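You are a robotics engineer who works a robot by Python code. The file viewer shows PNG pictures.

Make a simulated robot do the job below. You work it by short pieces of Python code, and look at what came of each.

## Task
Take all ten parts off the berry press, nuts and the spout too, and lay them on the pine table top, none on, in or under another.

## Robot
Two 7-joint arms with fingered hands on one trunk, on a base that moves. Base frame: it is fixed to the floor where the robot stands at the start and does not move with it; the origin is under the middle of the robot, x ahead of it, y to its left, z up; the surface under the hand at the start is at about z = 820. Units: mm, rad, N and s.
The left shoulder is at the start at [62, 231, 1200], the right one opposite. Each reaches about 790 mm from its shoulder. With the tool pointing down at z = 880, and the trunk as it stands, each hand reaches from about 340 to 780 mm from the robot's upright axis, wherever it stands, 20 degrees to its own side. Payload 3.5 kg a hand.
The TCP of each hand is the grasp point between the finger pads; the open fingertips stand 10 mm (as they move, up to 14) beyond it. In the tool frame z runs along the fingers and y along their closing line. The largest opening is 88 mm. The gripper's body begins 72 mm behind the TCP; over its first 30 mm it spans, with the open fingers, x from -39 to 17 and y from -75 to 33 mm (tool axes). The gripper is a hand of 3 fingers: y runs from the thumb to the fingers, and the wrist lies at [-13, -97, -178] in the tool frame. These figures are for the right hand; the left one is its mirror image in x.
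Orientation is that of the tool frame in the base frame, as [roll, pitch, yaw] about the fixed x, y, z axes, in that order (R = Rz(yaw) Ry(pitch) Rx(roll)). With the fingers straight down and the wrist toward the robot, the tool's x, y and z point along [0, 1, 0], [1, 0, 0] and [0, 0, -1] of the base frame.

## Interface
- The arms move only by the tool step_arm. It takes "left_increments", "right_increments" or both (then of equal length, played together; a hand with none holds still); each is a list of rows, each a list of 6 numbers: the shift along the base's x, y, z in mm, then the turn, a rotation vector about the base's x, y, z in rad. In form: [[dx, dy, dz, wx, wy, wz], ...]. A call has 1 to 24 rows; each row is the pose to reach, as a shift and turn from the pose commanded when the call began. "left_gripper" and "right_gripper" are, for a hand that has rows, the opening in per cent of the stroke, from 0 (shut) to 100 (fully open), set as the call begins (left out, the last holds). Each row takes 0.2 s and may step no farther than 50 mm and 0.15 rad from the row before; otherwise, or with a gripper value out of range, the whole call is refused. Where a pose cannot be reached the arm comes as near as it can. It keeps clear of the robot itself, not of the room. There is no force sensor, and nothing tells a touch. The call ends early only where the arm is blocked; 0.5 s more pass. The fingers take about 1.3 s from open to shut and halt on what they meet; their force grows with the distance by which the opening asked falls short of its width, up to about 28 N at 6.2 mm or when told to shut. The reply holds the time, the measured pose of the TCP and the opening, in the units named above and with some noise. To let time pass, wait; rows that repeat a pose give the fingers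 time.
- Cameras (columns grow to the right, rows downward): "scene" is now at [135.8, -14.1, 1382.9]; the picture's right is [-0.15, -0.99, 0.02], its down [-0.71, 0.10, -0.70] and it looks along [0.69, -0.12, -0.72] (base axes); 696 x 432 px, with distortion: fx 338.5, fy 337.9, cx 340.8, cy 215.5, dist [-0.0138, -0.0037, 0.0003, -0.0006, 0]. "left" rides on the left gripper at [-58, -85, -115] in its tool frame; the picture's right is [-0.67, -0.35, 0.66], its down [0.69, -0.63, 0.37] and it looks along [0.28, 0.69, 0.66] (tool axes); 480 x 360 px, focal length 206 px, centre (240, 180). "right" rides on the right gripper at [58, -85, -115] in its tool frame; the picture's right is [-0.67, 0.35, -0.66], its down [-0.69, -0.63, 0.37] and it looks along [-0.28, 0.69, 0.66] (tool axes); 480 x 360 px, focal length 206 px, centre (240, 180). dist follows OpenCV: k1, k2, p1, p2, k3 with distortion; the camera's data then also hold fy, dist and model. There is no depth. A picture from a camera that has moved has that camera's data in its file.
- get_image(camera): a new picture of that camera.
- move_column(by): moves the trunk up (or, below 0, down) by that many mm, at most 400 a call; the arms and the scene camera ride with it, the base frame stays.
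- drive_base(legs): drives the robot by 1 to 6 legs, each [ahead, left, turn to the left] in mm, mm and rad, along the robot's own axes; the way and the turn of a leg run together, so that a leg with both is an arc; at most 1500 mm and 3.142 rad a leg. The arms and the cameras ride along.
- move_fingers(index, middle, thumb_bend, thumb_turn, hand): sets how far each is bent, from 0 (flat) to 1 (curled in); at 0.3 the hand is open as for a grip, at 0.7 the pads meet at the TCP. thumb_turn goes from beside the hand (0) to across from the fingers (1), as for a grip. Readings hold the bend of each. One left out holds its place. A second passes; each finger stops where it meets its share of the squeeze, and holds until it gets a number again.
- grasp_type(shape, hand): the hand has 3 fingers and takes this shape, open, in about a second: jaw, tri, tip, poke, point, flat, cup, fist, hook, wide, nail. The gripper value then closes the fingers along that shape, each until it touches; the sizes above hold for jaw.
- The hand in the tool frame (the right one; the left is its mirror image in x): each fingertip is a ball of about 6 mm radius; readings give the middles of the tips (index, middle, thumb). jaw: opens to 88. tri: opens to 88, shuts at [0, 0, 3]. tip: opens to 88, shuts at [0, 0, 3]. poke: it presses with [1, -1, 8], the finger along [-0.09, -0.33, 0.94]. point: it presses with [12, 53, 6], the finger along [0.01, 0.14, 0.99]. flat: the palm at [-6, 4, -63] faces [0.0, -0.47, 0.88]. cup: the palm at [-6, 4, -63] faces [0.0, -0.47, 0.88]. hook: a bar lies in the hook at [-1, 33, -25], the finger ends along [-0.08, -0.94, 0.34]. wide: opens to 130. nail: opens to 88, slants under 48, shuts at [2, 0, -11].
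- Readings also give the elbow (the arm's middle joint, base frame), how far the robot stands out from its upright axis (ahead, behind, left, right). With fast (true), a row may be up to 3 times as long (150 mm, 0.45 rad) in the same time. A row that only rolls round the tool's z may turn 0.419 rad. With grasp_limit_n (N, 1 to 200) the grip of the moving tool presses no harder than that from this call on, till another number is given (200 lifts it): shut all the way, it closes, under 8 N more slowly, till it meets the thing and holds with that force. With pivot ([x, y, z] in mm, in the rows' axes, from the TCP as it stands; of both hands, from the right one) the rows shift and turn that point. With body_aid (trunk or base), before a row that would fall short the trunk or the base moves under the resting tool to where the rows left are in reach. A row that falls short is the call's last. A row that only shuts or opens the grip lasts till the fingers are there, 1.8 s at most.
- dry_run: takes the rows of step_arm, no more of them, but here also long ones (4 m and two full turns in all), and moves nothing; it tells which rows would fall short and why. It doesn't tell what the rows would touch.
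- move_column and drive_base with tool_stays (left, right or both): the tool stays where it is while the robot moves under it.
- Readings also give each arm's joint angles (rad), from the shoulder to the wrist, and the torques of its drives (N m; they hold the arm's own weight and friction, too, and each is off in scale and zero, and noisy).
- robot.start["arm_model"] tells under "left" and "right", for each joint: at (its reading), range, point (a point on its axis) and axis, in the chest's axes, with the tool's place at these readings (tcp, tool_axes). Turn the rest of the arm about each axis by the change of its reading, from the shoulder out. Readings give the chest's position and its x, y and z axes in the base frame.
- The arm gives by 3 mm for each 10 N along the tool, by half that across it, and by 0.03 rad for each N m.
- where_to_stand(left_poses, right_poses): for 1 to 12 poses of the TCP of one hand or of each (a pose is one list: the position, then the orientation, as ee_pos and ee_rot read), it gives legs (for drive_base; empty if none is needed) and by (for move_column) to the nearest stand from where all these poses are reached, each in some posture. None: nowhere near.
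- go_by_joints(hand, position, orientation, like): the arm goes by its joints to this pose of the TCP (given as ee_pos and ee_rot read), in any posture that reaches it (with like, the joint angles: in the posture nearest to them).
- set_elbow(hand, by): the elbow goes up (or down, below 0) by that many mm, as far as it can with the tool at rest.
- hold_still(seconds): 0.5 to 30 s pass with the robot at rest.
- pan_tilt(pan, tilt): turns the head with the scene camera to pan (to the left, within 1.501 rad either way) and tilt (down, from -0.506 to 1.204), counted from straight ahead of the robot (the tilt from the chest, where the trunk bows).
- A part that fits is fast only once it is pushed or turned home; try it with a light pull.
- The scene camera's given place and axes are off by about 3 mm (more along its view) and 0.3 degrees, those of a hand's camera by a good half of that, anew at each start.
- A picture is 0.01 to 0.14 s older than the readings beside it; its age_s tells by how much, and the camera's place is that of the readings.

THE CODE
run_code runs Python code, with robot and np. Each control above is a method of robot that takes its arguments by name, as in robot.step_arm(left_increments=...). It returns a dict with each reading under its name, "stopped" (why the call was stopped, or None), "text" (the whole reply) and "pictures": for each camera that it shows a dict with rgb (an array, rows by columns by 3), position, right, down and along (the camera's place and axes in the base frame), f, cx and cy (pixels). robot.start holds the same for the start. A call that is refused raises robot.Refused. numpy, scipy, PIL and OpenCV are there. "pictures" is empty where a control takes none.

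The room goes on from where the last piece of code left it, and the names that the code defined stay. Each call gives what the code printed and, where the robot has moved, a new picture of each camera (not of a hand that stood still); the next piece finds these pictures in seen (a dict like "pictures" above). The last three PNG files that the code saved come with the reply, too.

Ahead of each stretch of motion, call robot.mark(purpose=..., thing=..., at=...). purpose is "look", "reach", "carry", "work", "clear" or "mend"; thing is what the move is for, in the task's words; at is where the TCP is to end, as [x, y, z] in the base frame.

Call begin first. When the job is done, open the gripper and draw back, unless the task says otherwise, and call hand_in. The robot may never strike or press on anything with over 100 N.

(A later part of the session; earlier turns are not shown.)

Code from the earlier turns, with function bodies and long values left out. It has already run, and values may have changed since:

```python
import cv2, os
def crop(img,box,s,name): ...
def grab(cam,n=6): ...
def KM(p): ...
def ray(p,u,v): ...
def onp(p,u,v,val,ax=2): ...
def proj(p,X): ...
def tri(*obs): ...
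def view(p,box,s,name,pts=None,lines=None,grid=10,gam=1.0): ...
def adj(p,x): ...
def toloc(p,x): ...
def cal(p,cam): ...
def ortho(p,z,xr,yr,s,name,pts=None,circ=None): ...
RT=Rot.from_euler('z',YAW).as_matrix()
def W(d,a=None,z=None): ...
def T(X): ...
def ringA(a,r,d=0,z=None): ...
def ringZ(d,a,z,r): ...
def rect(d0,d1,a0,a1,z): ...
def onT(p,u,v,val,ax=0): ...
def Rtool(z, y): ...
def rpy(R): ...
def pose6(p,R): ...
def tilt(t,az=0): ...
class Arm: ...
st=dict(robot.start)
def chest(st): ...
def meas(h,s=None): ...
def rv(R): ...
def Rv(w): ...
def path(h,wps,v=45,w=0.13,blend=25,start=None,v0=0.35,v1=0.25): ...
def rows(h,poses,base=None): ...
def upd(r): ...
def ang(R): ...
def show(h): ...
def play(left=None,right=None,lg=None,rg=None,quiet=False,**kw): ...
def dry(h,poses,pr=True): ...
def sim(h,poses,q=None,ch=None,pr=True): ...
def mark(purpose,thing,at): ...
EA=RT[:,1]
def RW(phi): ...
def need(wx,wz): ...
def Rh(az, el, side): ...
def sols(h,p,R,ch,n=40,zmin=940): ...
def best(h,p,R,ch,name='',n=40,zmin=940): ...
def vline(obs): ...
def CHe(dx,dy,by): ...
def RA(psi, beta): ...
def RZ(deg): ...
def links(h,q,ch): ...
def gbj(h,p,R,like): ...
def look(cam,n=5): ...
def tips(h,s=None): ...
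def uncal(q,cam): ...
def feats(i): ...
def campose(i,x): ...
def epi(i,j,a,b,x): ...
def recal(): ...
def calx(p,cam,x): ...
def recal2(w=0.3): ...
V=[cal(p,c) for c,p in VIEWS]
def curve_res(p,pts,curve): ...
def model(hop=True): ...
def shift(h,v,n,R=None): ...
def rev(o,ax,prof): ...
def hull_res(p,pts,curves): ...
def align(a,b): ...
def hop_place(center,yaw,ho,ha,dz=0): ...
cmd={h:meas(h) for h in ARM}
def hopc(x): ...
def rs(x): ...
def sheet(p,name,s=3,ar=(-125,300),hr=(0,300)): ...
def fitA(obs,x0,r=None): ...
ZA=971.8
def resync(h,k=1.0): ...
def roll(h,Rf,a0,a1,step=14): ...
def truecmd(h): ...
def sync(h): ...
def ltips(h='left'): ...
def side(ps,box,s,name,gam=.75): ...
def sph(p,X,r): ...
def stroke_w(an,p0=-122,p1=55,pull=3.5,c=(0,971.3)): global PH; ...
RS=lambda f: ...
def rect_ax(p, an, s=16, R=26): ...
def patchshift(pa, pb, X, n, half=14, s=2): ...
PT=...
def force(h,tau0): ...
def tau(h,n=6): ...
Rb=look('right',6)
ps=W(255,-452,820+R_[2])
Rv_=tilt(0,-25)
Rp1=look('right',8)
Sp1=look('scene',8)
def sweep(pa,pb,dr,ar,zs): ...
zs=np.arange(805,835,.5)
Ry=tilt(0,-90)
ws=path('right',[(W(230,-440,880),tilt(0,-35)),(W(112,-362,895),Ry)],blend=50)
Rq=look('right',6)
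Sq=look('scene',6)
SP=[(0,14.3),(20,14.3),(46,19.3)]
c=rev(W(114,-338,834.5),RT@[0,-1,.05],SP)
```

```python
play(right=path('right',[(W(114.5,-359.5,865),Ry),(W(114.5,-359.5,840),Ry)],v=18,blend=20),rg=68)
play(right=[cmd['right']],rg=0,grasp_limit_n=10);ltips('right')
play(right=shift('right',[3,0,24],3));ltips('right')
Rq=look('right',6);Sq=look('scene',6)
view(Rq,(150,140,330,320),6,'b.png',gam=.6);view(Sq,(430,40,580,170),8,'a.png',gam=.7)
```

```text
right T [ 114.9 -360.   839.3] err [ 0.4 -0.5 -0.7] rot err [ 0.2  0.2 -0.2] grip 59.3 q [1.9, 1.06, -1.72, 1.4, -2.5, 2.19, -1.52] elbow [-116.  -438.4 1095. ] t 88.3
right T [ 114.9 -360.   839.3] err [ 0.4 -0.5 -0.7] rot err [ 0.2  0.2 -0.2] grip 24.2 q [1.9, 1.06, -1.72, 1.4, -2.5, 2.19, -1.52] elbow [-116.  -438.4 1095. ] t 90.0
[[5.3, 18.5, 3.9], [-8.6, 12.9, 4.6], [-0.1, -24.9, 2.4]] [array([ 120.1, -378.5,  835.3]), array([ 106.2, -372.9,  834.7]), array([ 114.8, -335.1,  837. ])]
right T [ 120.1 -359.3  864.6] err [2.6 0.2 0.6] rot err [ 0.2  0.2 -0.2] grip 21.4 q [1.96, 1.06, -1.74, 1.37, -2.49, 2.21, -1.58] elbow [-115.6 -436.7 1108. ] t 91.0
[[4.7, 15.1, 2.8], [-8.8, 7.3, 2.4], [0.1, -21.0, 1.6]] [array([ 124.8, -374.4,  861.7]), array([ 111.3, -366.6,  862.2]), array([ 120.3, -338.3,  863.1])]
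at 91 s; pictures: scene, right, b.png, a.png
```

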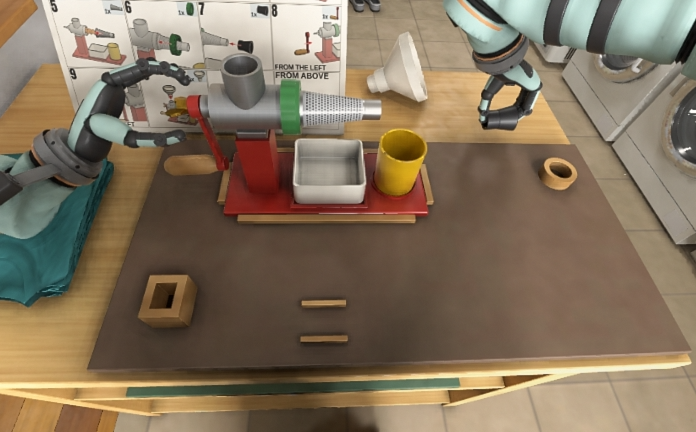

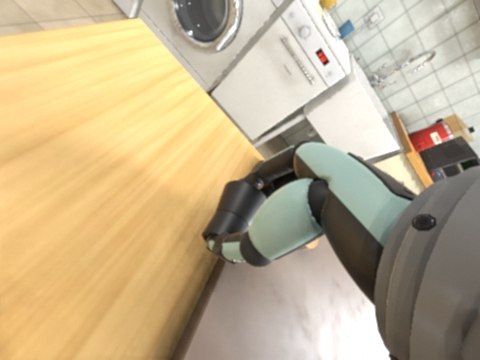

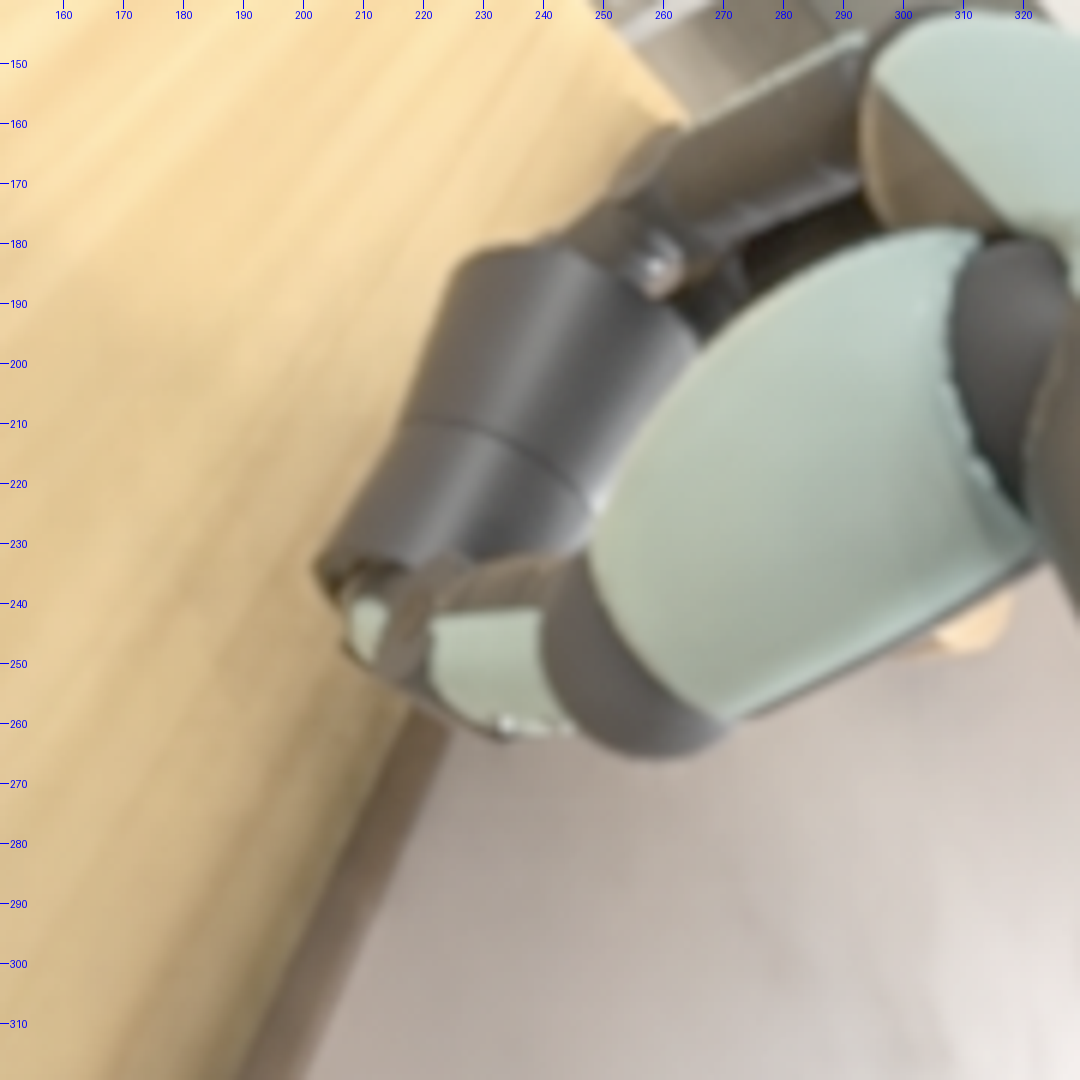

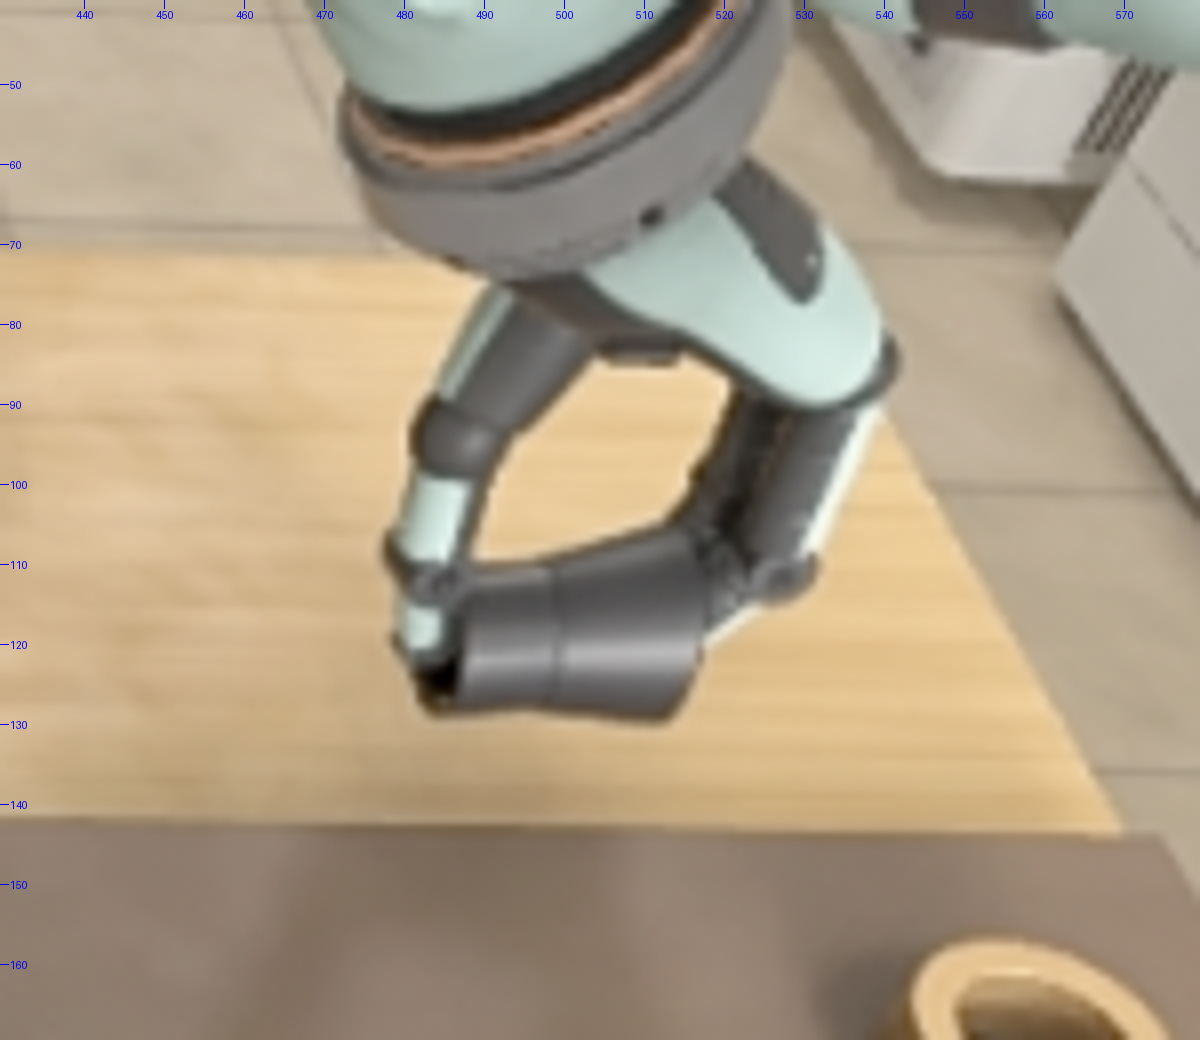

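```python
ps=W(122,-455,838.5);Ry2=tilt(0,-88)
mark('carry','spout',ps)
play(right=path('right',[(ps+[0,0,24],Ry2),(ps,Ry2)],v=20,blend=24));ltips('right')
mark('clear','spout',ps+[0,0,70])
play(right=[cmd['right']],rg=72)
Sq=look('scene',3)
play(right=path('right',[(ps+[0,0,70],Ry2)],v=30))
Sr=look('scene',3)
side([Sq,Sr],(470,60,620,170),4.8,'a.png')
```

```text
right T [ 121.1 -455.7  837.4] err [-0.9 -0.7 -1.1] rot err [ 0.3  0.1 -0. ] grip 21.2 q [1.85, 1.24, -1.73, 1.38, -2.48, 2.0, -1.62] elbow [-144.  -488.3 1095.1] t 93.1
[[4.7, 15.1, 2.8], [-8.8, 7.3, 2.4], [0.1, -21.0, 1.6]] [array([ 126.3, -470.6,  834.5]), array([ 112.5, -463.3,  835. ]), array([ 120.4, -434.7,  835.9])]
right T [ 121.1 -455.7  837.4] err [-0.9 -0.7 -1.1] rot err [ 0.3  0.1 -0. ] grip 61.7 q [1.85, 1.24, -1.73, 1.38, -2.48, 2.0, -1.62] elbow [-144.  -488.3 1095.1] t 94.6
right T [ 122.6 -457.4  909. ] err [ 0.6 -2.4  0.5] rot err [ 0.3  0.1 -0. ] grip 62.5 q [2.04, 1.27, -1.8, 1.36, -2.48, 2.13, -1.78] elbow [-154.9 -484.8 1129. ] t 96.1
at 96 s; pictures: scene, right, a.png
```

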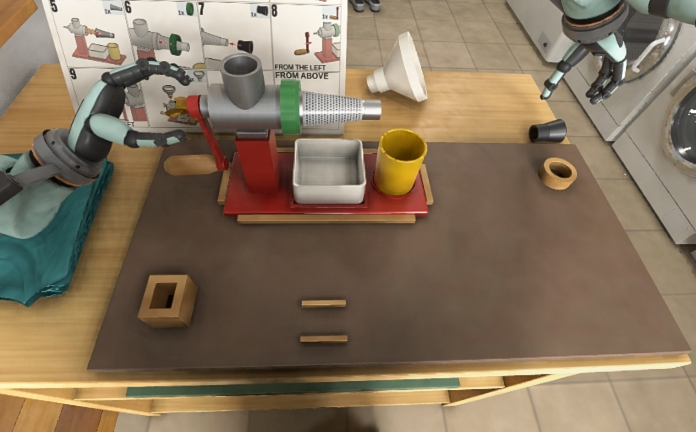

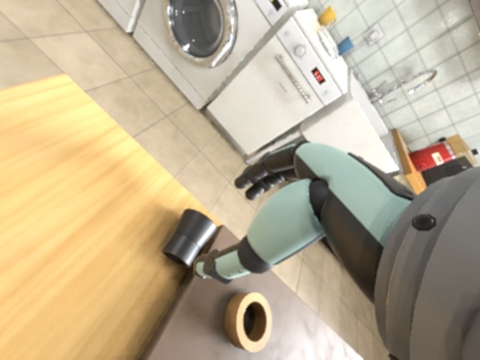

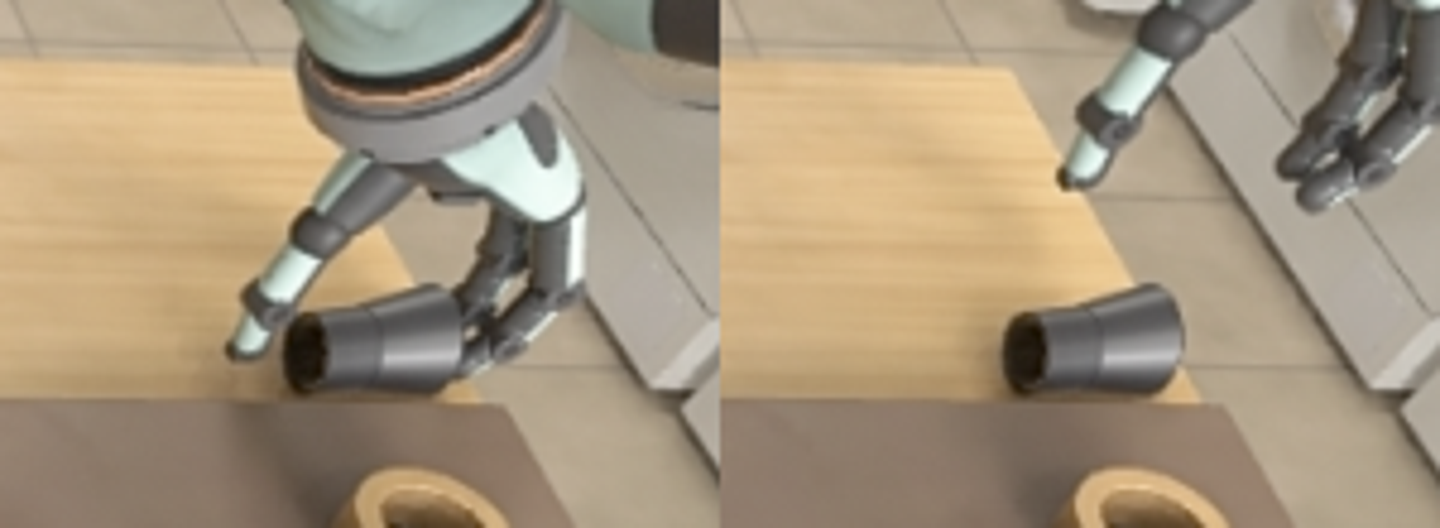

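```python
sync('left')
mark('work','wing nut',W(0,110,971.3))
play(left=[(W(0,74,971.3),cmd['left'][1])])
play(left=[cmd['left']],lg=0,grasp_limit_n=200);ltips()
t0=np.array(st['left_joint torques']);a0=T(meas('left')[0])[1];Sa=look('scene',4);La=look('left',4)
for k in range(2):
    play(left=shift('left',[0,6 if k==0 else 3,0],3 if k==0 else 2));ltips();f=T(meas('left')[0])[1]-a0;print('followed',f,'F',force('left',t0))
    if f>4.5: break
Sb=look('scene',4);Lb=look('left',4);print([patchshift(Sa,Sb,X,k)[:2] for k,X in PT.items()])
side([La,Lb],(215,170,305,270),8,'a.png');side([Sa,Sb],(140,70,230,170),8,'b.png')
```

```text
left T [ -1.   74.7 971.2] err [-1.   0.7 -0.1] rot err [-0.2  0.1  0.1] grip 49.7 q [1.08, 1.28, -1.0, 1.88, -2.09, -0.68, -1.38] elbow [-306.5  416.3  975.2] t 96.6
left T [ -1.9  74.6 972.8] err [-1.9  0.6  1.5] rot err [-0.1 -0.   0.2] grip 11.7 q [1.08, 1.28, -1.0, 1.89, -2.09, -0.68, -1.38] elbow [-307.1  415.6  973.9] t 99.1
[[-4.9, 2.0, 1.3], [9.2, 14.9, 3.0], [-0.6, -4.6, -0.1]] [array([ -2.8,  73.3, 978. ]), array([ 15.6,  71.6, 972.9]), array([ -6.1,  74.6, 970.9])]
left T [ -2.5  75.6 973.9] err [-2.5 -4.4  2.6] rot err [-0.1 -0.2  0. ] grip 9.3 q [1.08, 1.29, -1.0, 1.88, -2.09, -0.69, -1.36] elbow [-307.6  419.9  974.7] t 100.4
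[[-5.5, 2.3, 0.8], [9.2, 14.9, 3.0], [-0.1, -4.4, 0.2]] [array([ -3.5,  74.8, 979.8]), array([ 15. ,  72.6, 974.1]), array([ -6.3,  75.4, 971.6])]
followed 1.0374102449734863 F [-0.9 10.8  1. ]
left T [ -2.5  76.  974.1] err [-2.5 -7.   2.8] rot err [-0.1 -0.3 -0.1] grip 9.1 q [1.08, 1.29, -1.0, 1.88, -2.09, -0.7, -1.36] elbow [-308.   419.4  976.5] t 101.1
[[-5.5, 2.3, 0.8], [9.2, 14.9, 3.0], [-0.1, -4.4, 0.2]] [array([ -3.5,  75.2, 980. ]), array([ 15. ,  73. , 974.3]), array([ -6.2,  75.8, 971.8])]
followed 1.446064305858357 F [-4.9 15.1 -0.7]
[('sock', [0.20999999344348907, -0.23999999463558197]), ('bar', [0.05000000074505806, -0.10999999940395355]), ('baseL', [0.12999999523162842, -0.20999999344348907]), ('baseR', [0.20999999344348907, -0.2800000011920929]), ('post', [-0.1599999964237213, -0.30000001192092896]), ('neck', [-0.029999999329447746, -0.1899999976158142]), ('ring', [1.1200000047683716, -0.1899999976158142]), ('hub', [-0.5899999737739563, -0.10999999940395355])]
at 101 s; pictures: scene, left, a.png, b.png
```

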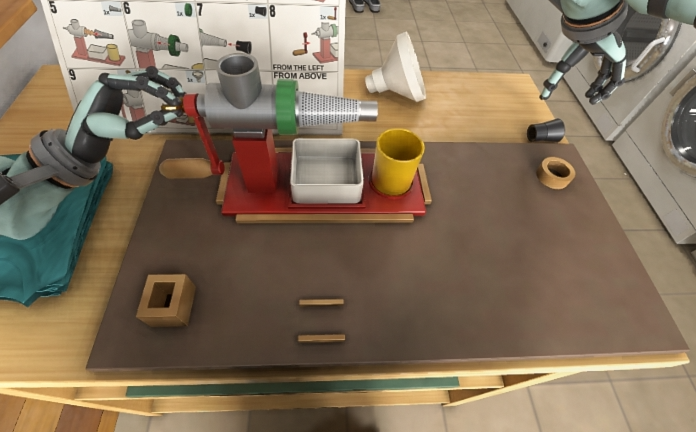

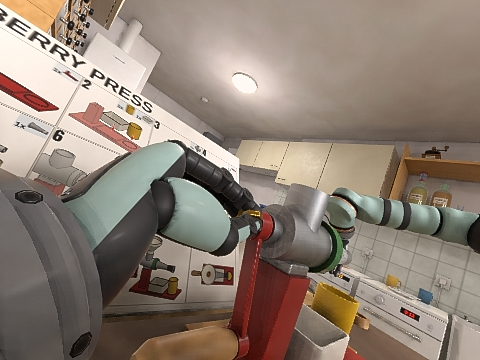

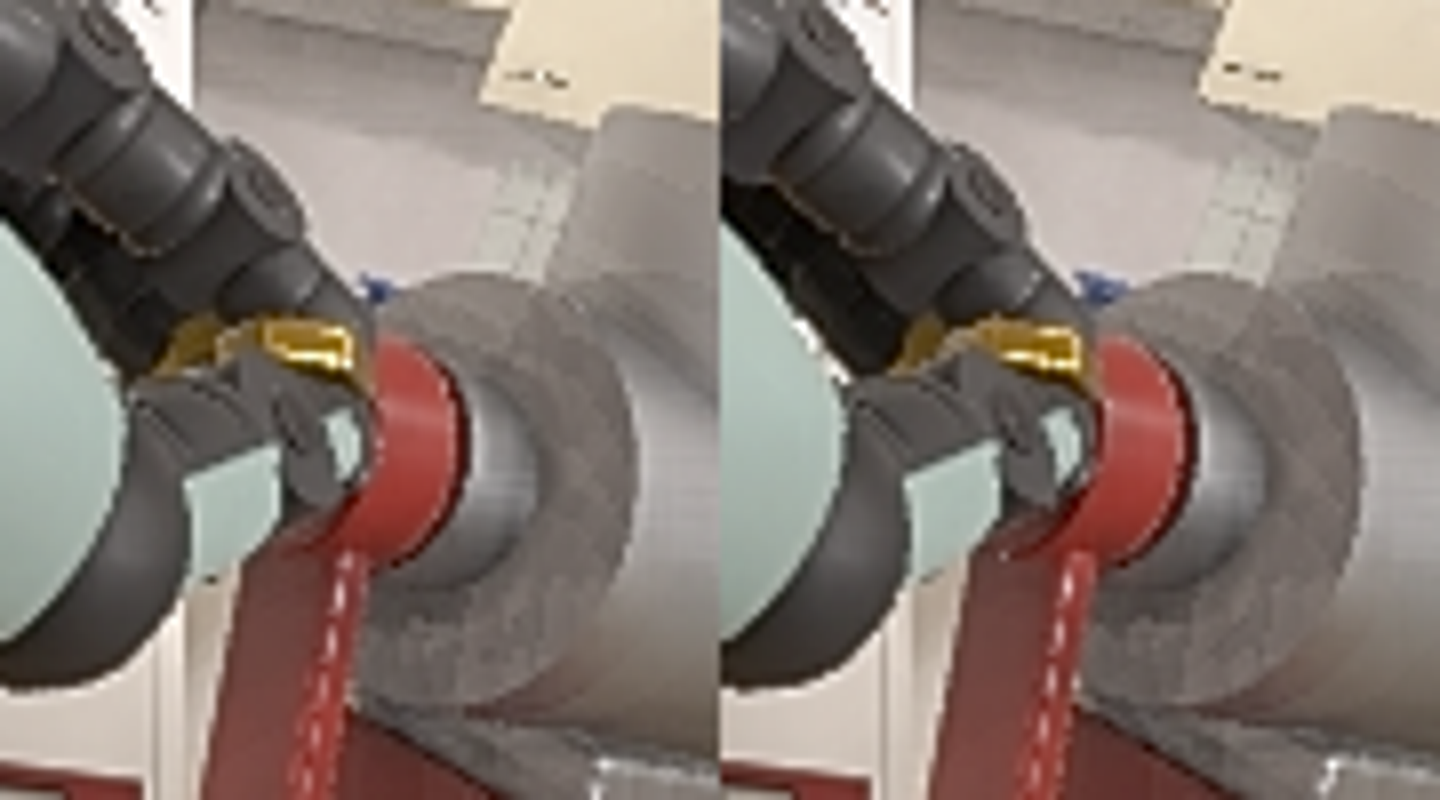

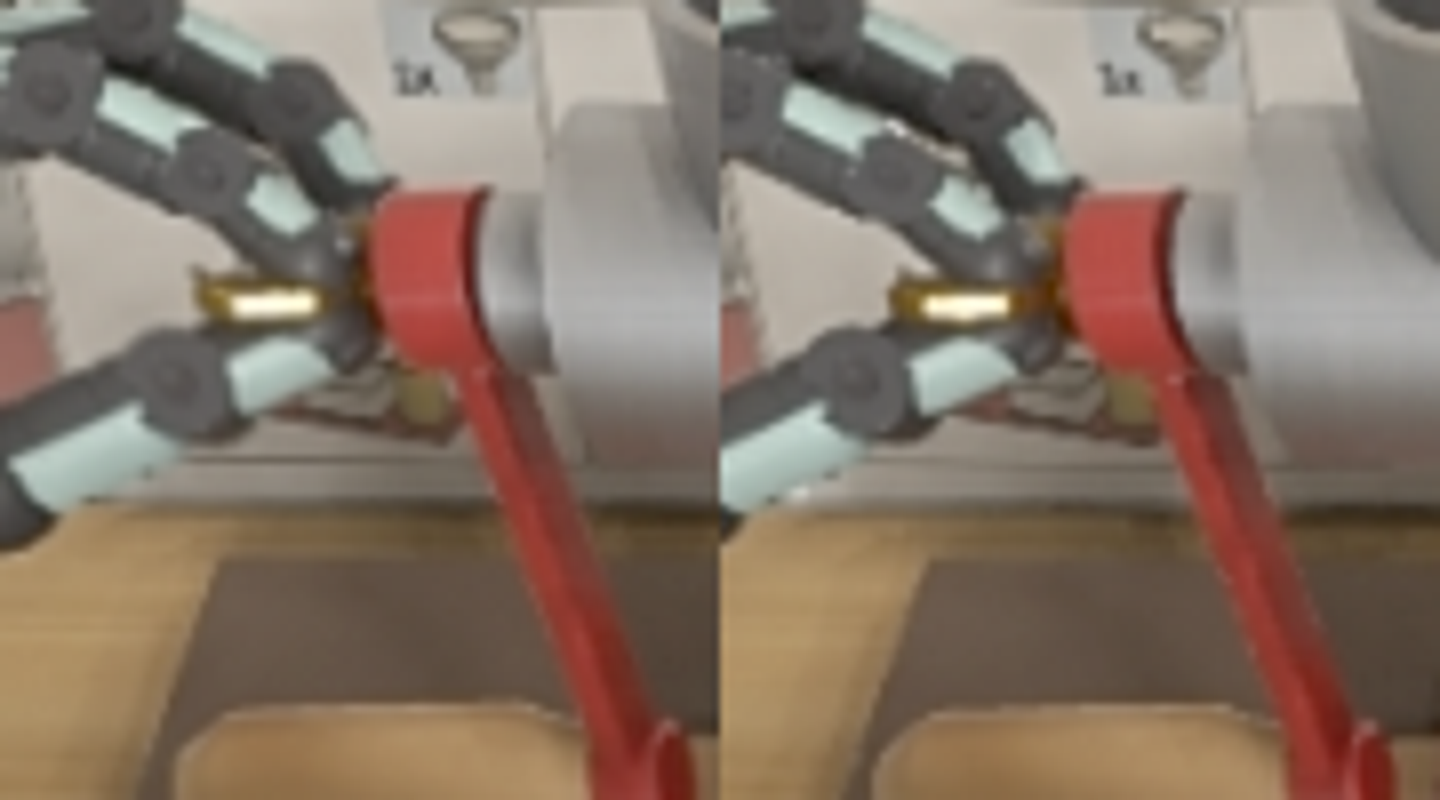

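```python
play(left=shift('left',[0,4,0],2));ltips();f=T(meas('left')[0])[1]-a0;print('followed',f,'F',force('left',t0))
Sb=look('scene',4);Lb=look('left',4);print([patchshift(Sa,Sb,X,k)[:2] for k,X in PT.items()])
side([La,Lb],(215,170,305,270),8,'a.png');side([Sa,Sb],(140,70,230,170),8,'b.png')
```

```text
left T [ -2.5  76.4 972.6] err [ -2.5 -10.6   1.3] rot err [-0.1 -0.3 -0.1] grip 7.0 q [1.08, 1.29, -1.0, 1.87, -2.1, -0.71, -1.34] elbow [-308.1  419.7  974.3] t 101.9
[[-5.3, 2.2, 1.9], [9.5, 14.0, 1.8], [0.3, -5.2, 1.2]] [array([ -3.5,  74.5, 978.3]), array([ 14.4,  74.6, 972.1]), array([ -6.8,  75.2, 969.6])]
followed 1.8435714735226014 F [-3.1 18.6 -0.5]
[('sock', [-0.10999999940395355, -0.23999999463558197]), ('bar', [-0.41999998688697815, -0.029999999329447746]), ('baseL', [-0.3199999928474426, -0.1899999976158142]), ('baseR', [-0.05000000074505806, -0.2800000011920929]), ('post', [-0.49000000953674316, -0.30000001192092896]), ('neck', [-1.2100000381469727, -0.3199999928474426]), ('ring', [1.0199999809265137, -0.28999999165534973]), ('hub', [-1.4299999475479126, 0.699999988079071])]
at 102 s; pictures: scene, a.png, b.png
```

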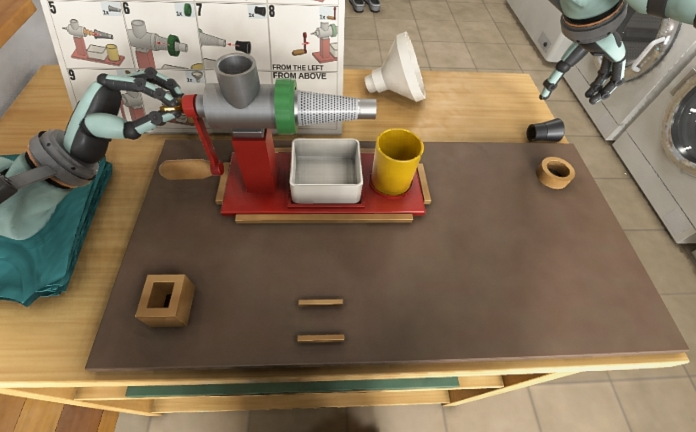

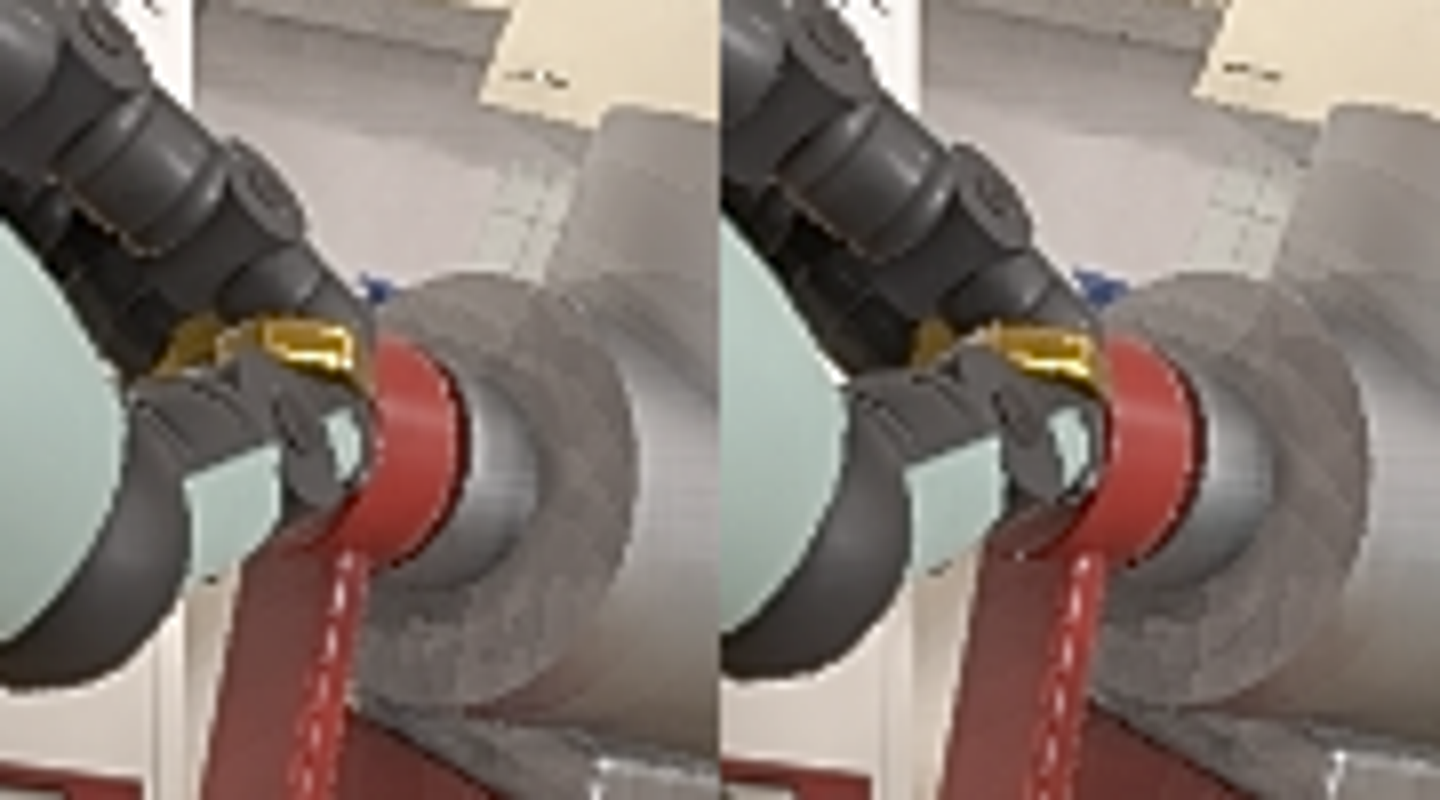

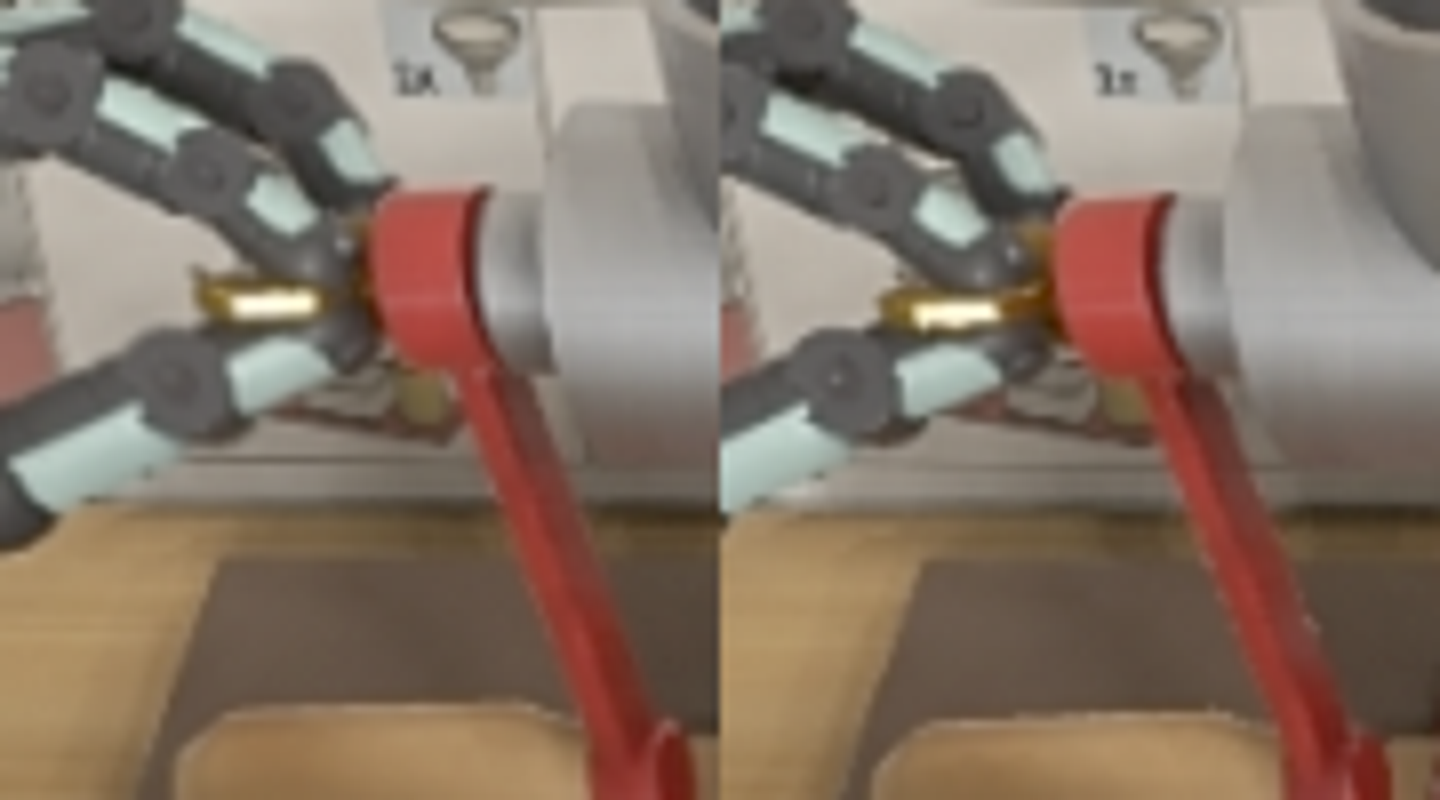

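```python
mark('clear','wing nut',W(0,76,971.3))
play(left=shift('left',[0,-11,0],2))
play(left=[cmd['left']],lg=58)
ch=chest(st);AR=-45.5;BE=44
for psi in(75,60): b=best('right',W(0,AR,ZA),RA(psi,BE),ch,f'ring{psi}',n=60,zmin=1080)
q=b[-1];print('stroke');o=sim('right',[(W(0,AR,ZA),RA(f,BE)) for f in range(60,-81,-10)],q=q)
```

```text
left T [ -2.6  75.8 974.2] err [-2.6 -0.2  2.9] rot err [-0.  -0.2  0.2] grip 6.6 q [1.08, 1.28, -1.0, 1.88, -2.09, -0.68, -1.37] elbow [-306.2  416.   976. ] t 102.6
left T [ -0.5  77.1 972.1] err [-0.5  1.1  0.8] rot err [-0.1  0.2  0.1] grip 51.9 q [1.08, 1.28, -1.0, 1.88, -2.09, -0.68, -1.37] elbow [-306.2  416.   976. ] t 104.2
ring75 1 0.95 [1.87, 0.9, -1.34, 1.35, -1.18, 1.62, -2.05] [ -95. -398. 1086.]
ring75 -1 0.18 [2.38, 0.79, -2.26, 1.34, -2.68, -1.41, 1.47] [-123. -343. 1197.]
ring60 1 0.99 [1.84, 0.96, -1.23, 1.53, -1.38, 1.47, -1.94] [-102. -417. 1086.]
ring60 -1 0.07 [2.6, 0.74, -2.49, 1.51, -2.64, -1.1, 1.13] [-155. -326. 1245.]
stroke
[  0.  -45.5 971.8] [2.59, 0.76, -2.47, 1.52, -2.67, -1.1, 1.15] 0.0 0.0 [-153.3 -329.4 1243.4]
[  0.  -45.5 971.8] [2.67, 0.77, -2.51, 1.63, -2.75, -0.87, 1.01] 0.0 0.0 [-169.6 -332.4 1261.6]
[  0.  -45.5 971.8] [2.76, 0.76, -2.56, 1.75, -2.77, -0.64, 0.83] 4.5 0.01 [-187.2 -330.  1278.9]
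[  0.  -45.5 971.8] [2.82, 0.77, -2.56, 1.87, -2.83, -0.4, 0.68] 12.1 0.03 [-200.5 -332.4 1290. ]
[  0.  -45.5 971.8] [2.86, 0.78, -2.56, 1.98, -2.79, -0.14, 0.43] 15.6 0.03 [-210.3 -334.2 1297.5]
[  0.  -45.5 971.8] [2.84, 0.84, -2.52, 2.08, -2.66, 0.15, 0.03] 0.1 0.0 [-206.9 -352.2 1292.5]
[  0.  -45.5 971.8] [2.47, 1.1, -2.03, 2.19, -2.53, 0.67, -0.72] 0.2 0.0 [-162.8 -426.8 1219.3]
[  0.  -45.5 971.8] [2.24, 1.15, -1.8, 2.27, -2.82, 0.94, -0.83] 0.0 0.0 [-144.4 -444.8 1175.6]
[  0.  -45.5 971.8] [1.68, 1.25, -1.2, 2.35, -2.85, 1.24, -1.26] 49.4 0.19 [-146.4 -499.9 1074.7]
[  0.  -45.5 971.8] [1.63, 1.35, -1.2, 2.43, -2.85, 1.3, -1.21] 89.4 0.45 [-166.9 -523.2 1076.3]
[  0.  -45.5 971.8] [1.6, 1.45, -1.2, 2.5, -2.85, 1.39, -1.14] 136.0 0.74 [-189.7 -543.6 1080.9]
[  0.  -45.5 971.8] [2.96, -0.39, -2.56, 2.4, -2.85, 1.68, 0.68] 105.1 0.48 [-319.7  -42.6 1176.3]
[  0.  -45.5 971.8] [2.96, -0.39, -2.56, 2.34, -2.85, 1.83, 0.59] 73.5 0.51 [-319.7  -42.6 1176.3]
[  0.  -45.5 971.8] [2.96, -0.39, -2.56, 2.29, -2.85, 1.98, 0.48] 50.5 0.56 [-319.7  -42.6 1176.3]
[  0.  -45.5 971.8] [2.91, -0.39, -2.56, 2.22, -2.85, 2.14, 0.34] 43.9 0.63 [-310.6  -42.5 1170.2]
at 104 s; pictures: scene, left
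```

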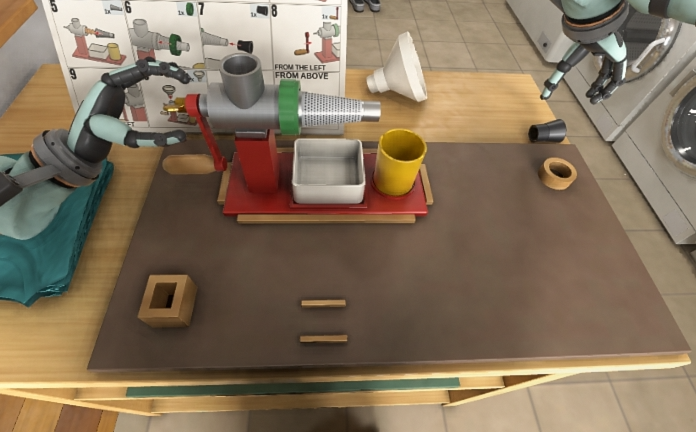

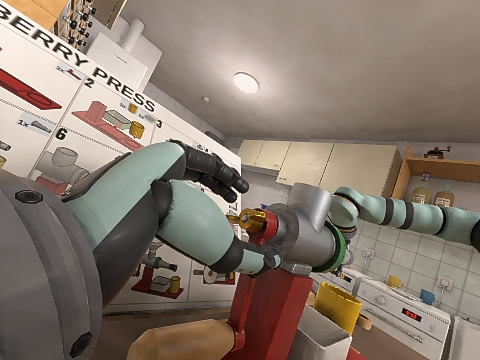

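```python
q=np.array([1.75,0.92,-1.05,1.6,2.4,-1.6,2.15])
o=sim('right',[(W(0,AR,ZA),RA(f,BE)) for f in list(range(50,-81,-10))],q=q)
readyR=(W(-10,-200,1090),RA(20,30))
o2=sim('right',path('right',[readyR],start=(W(0,AR,ZA),RA(50,BE))),q=o[0][0],pr=False);qR=o2[-1][0];print(qR.round(2).tolist(),o2[-1][3])
up=(W(60,-400,1080),tilt(0,-50));o3=sim('right',path('right',[up]),pr=False);q0=o3[-1][0];print(q0.round(2).tolist())
for s in np.linspace(0,1,11): print({k:v.round() for k,v in links('right',q0+(qR-q0)*s,ch).items()})
print(T(st['chest position']),T(Sb['position']))
```

```text
[  0.  -45.5 971.8] [1.7, 0.95, -0.99, 1.64, 2.34, -1.52, 2.17] 0.0 0.0 [-101.3 -424.8 1053.5]
[  0.  -45.5 971.8] [1.68, 0.98, -0.97, 1.76, 2.15, -1.45, 2.18] 0.0 0.0 [-105.4 -434.7 1053.4]
[  0.  -45.5 971.8] [1.67, 1.01, -0.96, 1.88, 1.95, -1.39, 2.21] 0.0 0.0 [-109.4 -443.5 1053.2]
[  0.  -45.5 971.8] [1.65, 1.03, -0.95, 1.99, 1.74, -1.34, 2.25] 0.0 0.0 [-112.9 -450.9 1051.3]
[  0.  -45.5 971.8] [1.62, 1.05, -0.95, 2.09, 1.52, -1.32, 2.3] 0.0 0.0 [-115.5 -456.3 1046.3]
[  0.  -45.5 971.8] [1.58, 1.04, -0.95, 2.18, 1.3, -1.34, 2.35] 0.0 0.0 [-117.1 -459.5 1036. ]
[  0.  -45.5 971.8] [1.51, 1.03, -0.94, 2.26, 1.08, -1.38, 2.38] 0.0 0.0 [-118.2 -460.5 1018.8]
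[  0.  -45.5 971.8] [1.43, 0.99, -0.92, 2.32, 0.86, -1.41, 2.37] 0.0 0.0 [-120.3 -459.9  995.1]
[  0.  -45.5 971.8] [1.34, 0.96, -0.92, 2.36, 0.62, -1.42, 2.32] 0.0 0.0 [-125.  -459.1  968.9]
[  0.  -45.5 971.8] [1.26, 0.93, -0.94, 2.37, 0.35, -1.39, 2.27] 0.0 0.0 [-132.  -459.6  945.6]
[  0.  -45.5 971.8] [1.2, 0.91, -0.98, 2.36, 0.07, -1.32, 2.24] 0.0 0.0 [-139.8 -461.4  927.6]
[  0.  -45.5 971.8] [1.15, 0.9, -1.02, 2.33, -0.22, -1.24, 2.23] 0.0 0.0 [-147.3 -463.5  913.6]
[  0.  -45.5 971.8] [1.11, 0.89, -1.06, 2.27, -0.51, -1.16, 2.26] 0.0 0.0 [-154.2 -464.7  901.7]
[  0.  -45.5 971.8] [1.07, 0.87, -1.08, 2.2, -0.8, -1.1, 2.33] 0.0 0.0 [-160.2 -464.3  890.9]
[1.8, 1.36, -0.77, 1.85, 2.42, -1.86, 1.98] [-172.2 -516.8 1118. ]
[2.54, 1.48, -1.86, 1.71, -2.43, 2.16, -2.32]
{'tcp': array([  60., -400., 1080.]), 'el': array([-227., -517., 1205.]), 'wr': array([ -12., -334., 1258.]), 'cam': array([  50., -298., 1195.])}
{'tcp': array([  67., -300., 1073.]), 'el': array([-219., -515., 1199.]), 'wr': array([ -14., -322., 1258.]), 'cam': array([  48., -260., 1221.])}
{'tcp': array([  55., -198., 1107.]), 'el': array([-212., -514., 1193.]), 'wr': array([ -17., -313., 1258.]), 'cam': array([  49., -244., 1254.])}
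{'tcp': array([  42., -128., 1180.]), 'el': array([-205., -513., 1186.]), 'wr': array([ -21., -304., 1258.]), 'cam': array([  57., -250., 1273.])}
{'tcp': array([  50., -109., 1260.]), 'el': array([-198., -512., 1178.]), 'wr': array([ -24., -298., 1258.]), 'cam': array([  64., -262., 1261.])}
{'tcp': array([  81., -130., 1308.]), 'el': array([-192., -512., 1169.]), 'wr': array([ -28., -293., 1259.]), 'cam': array([  56., -261., 1230.])}
{'tcp': array([ 119., -163., 1303.]), 'el': array([-187., -512., 1160.]), 'wr': array([ -33., -291., 1259.]), 'cam': array([  29., -242., 1205.])}
{'tcp': array([ 137., -186., 1252.]), 'el': array([-182., -512., 1150.]), 'wr': array([ -37., -290., 1260.]), 'cam': array([  -6., -218., 1205.])}
{'tcp': array([ 118., -193., 1183.]), 'el': array([-178., -513., 1140.]), 'wr': array([ -41., -291., 1261.]), 'cam': array([ -31., -205., 1222.])}
{'tcp': array([  63., -193., 1124.]), 'el': array([-175., -515., 1129.]), 'wr': array([ -46., -295., 1261.]), 'cam': array([ -40., -202., 1238.])}
{'tcp': array([ -10., -200., 1090.]), 'el': array([-172., -517., 1118.]), 'wr': array([ -50., -300., 1262.]), 'cam': array([ -46., -207., 1240.])}
[-469.   -90.  1032.5] [-304.1  -84.  1213.5]
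at 104 s; pictures: none, as the robot has not moved
```

```python
sync('right')
mark('reach','ring nut',W(0,AR,ZA))
play(right=path('right',[(W(90,-430,1010),tilt(0,-65))]),rg=88,grasp_limit_n=200)
gbj('right',*readyR,qR)
Rg=RA(50,BE);pg=W(0,AR,ZA)
wr=path('right',[(pg-Rg[:,2]*70,Rg),(pg-Rg[:,2]*38,Rg)],blend=50)
dry('right',wr);play(right=wr);ltips('right')
Rq=look('right',6);Sq=look('scene',6)
lines=[ringA(a,r) for a,r in[(-37,29),(-53,29),(-55.5,27),(-56,18),(-122,10.5),(-142,10.5)]]
view(Rq,(110,130,300,320),6,'b.png',lines=lines,pts=tips('right'),gam=.8);view(Sq,(220,10,420,170),6,'a.png',lines=lines,pts=tips('right'))
```

```text
right T [  89.2 -430.1 1011.7] err [-0.8 -0.1  1.7] rot err [ 0.   0.2 -0.3] grip 76.8 q [2.32, 1.44, -1.82, 1.63, -2.5, 2.15, -2.11] elbow [-202.  -511.9 1181.3] t 105.8
None
right T [  -8.9 -199.9 1089. ] err [ 1.1  0.1 -1. ] rot err [-0.3 -0.1 -0.2] grip 76.9 q [1.86, 1.38, -0.81, 1.85, 2.44, -1.84, 1.98] elbow [-177.1 -517.7 1121.3] t 110.6
7 every row is in reach
right T [ 20.7 -69.6 988.9] err [-0.2  2.3 -0.5] rot err [0.  0.  0.1] grip 76.9 q [1.73, 0.99, -0.97, 1.57, 2.44, -1.61, 2.12] elbow [-106.5 -433.1 1059. ] t 112.4
[[5.9, 44.7, 2.8], [-9.4, 44.6, 2.7], [0.5, -45.2, 2.4]] [array([ 51. , -63.3, 956. ]), array([ 42.9, -74.4, 949.3]), array([  -9.4,  -67.7, 1022.7])]
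at 112 s; pictures: scene, right, b.png, a.png
```

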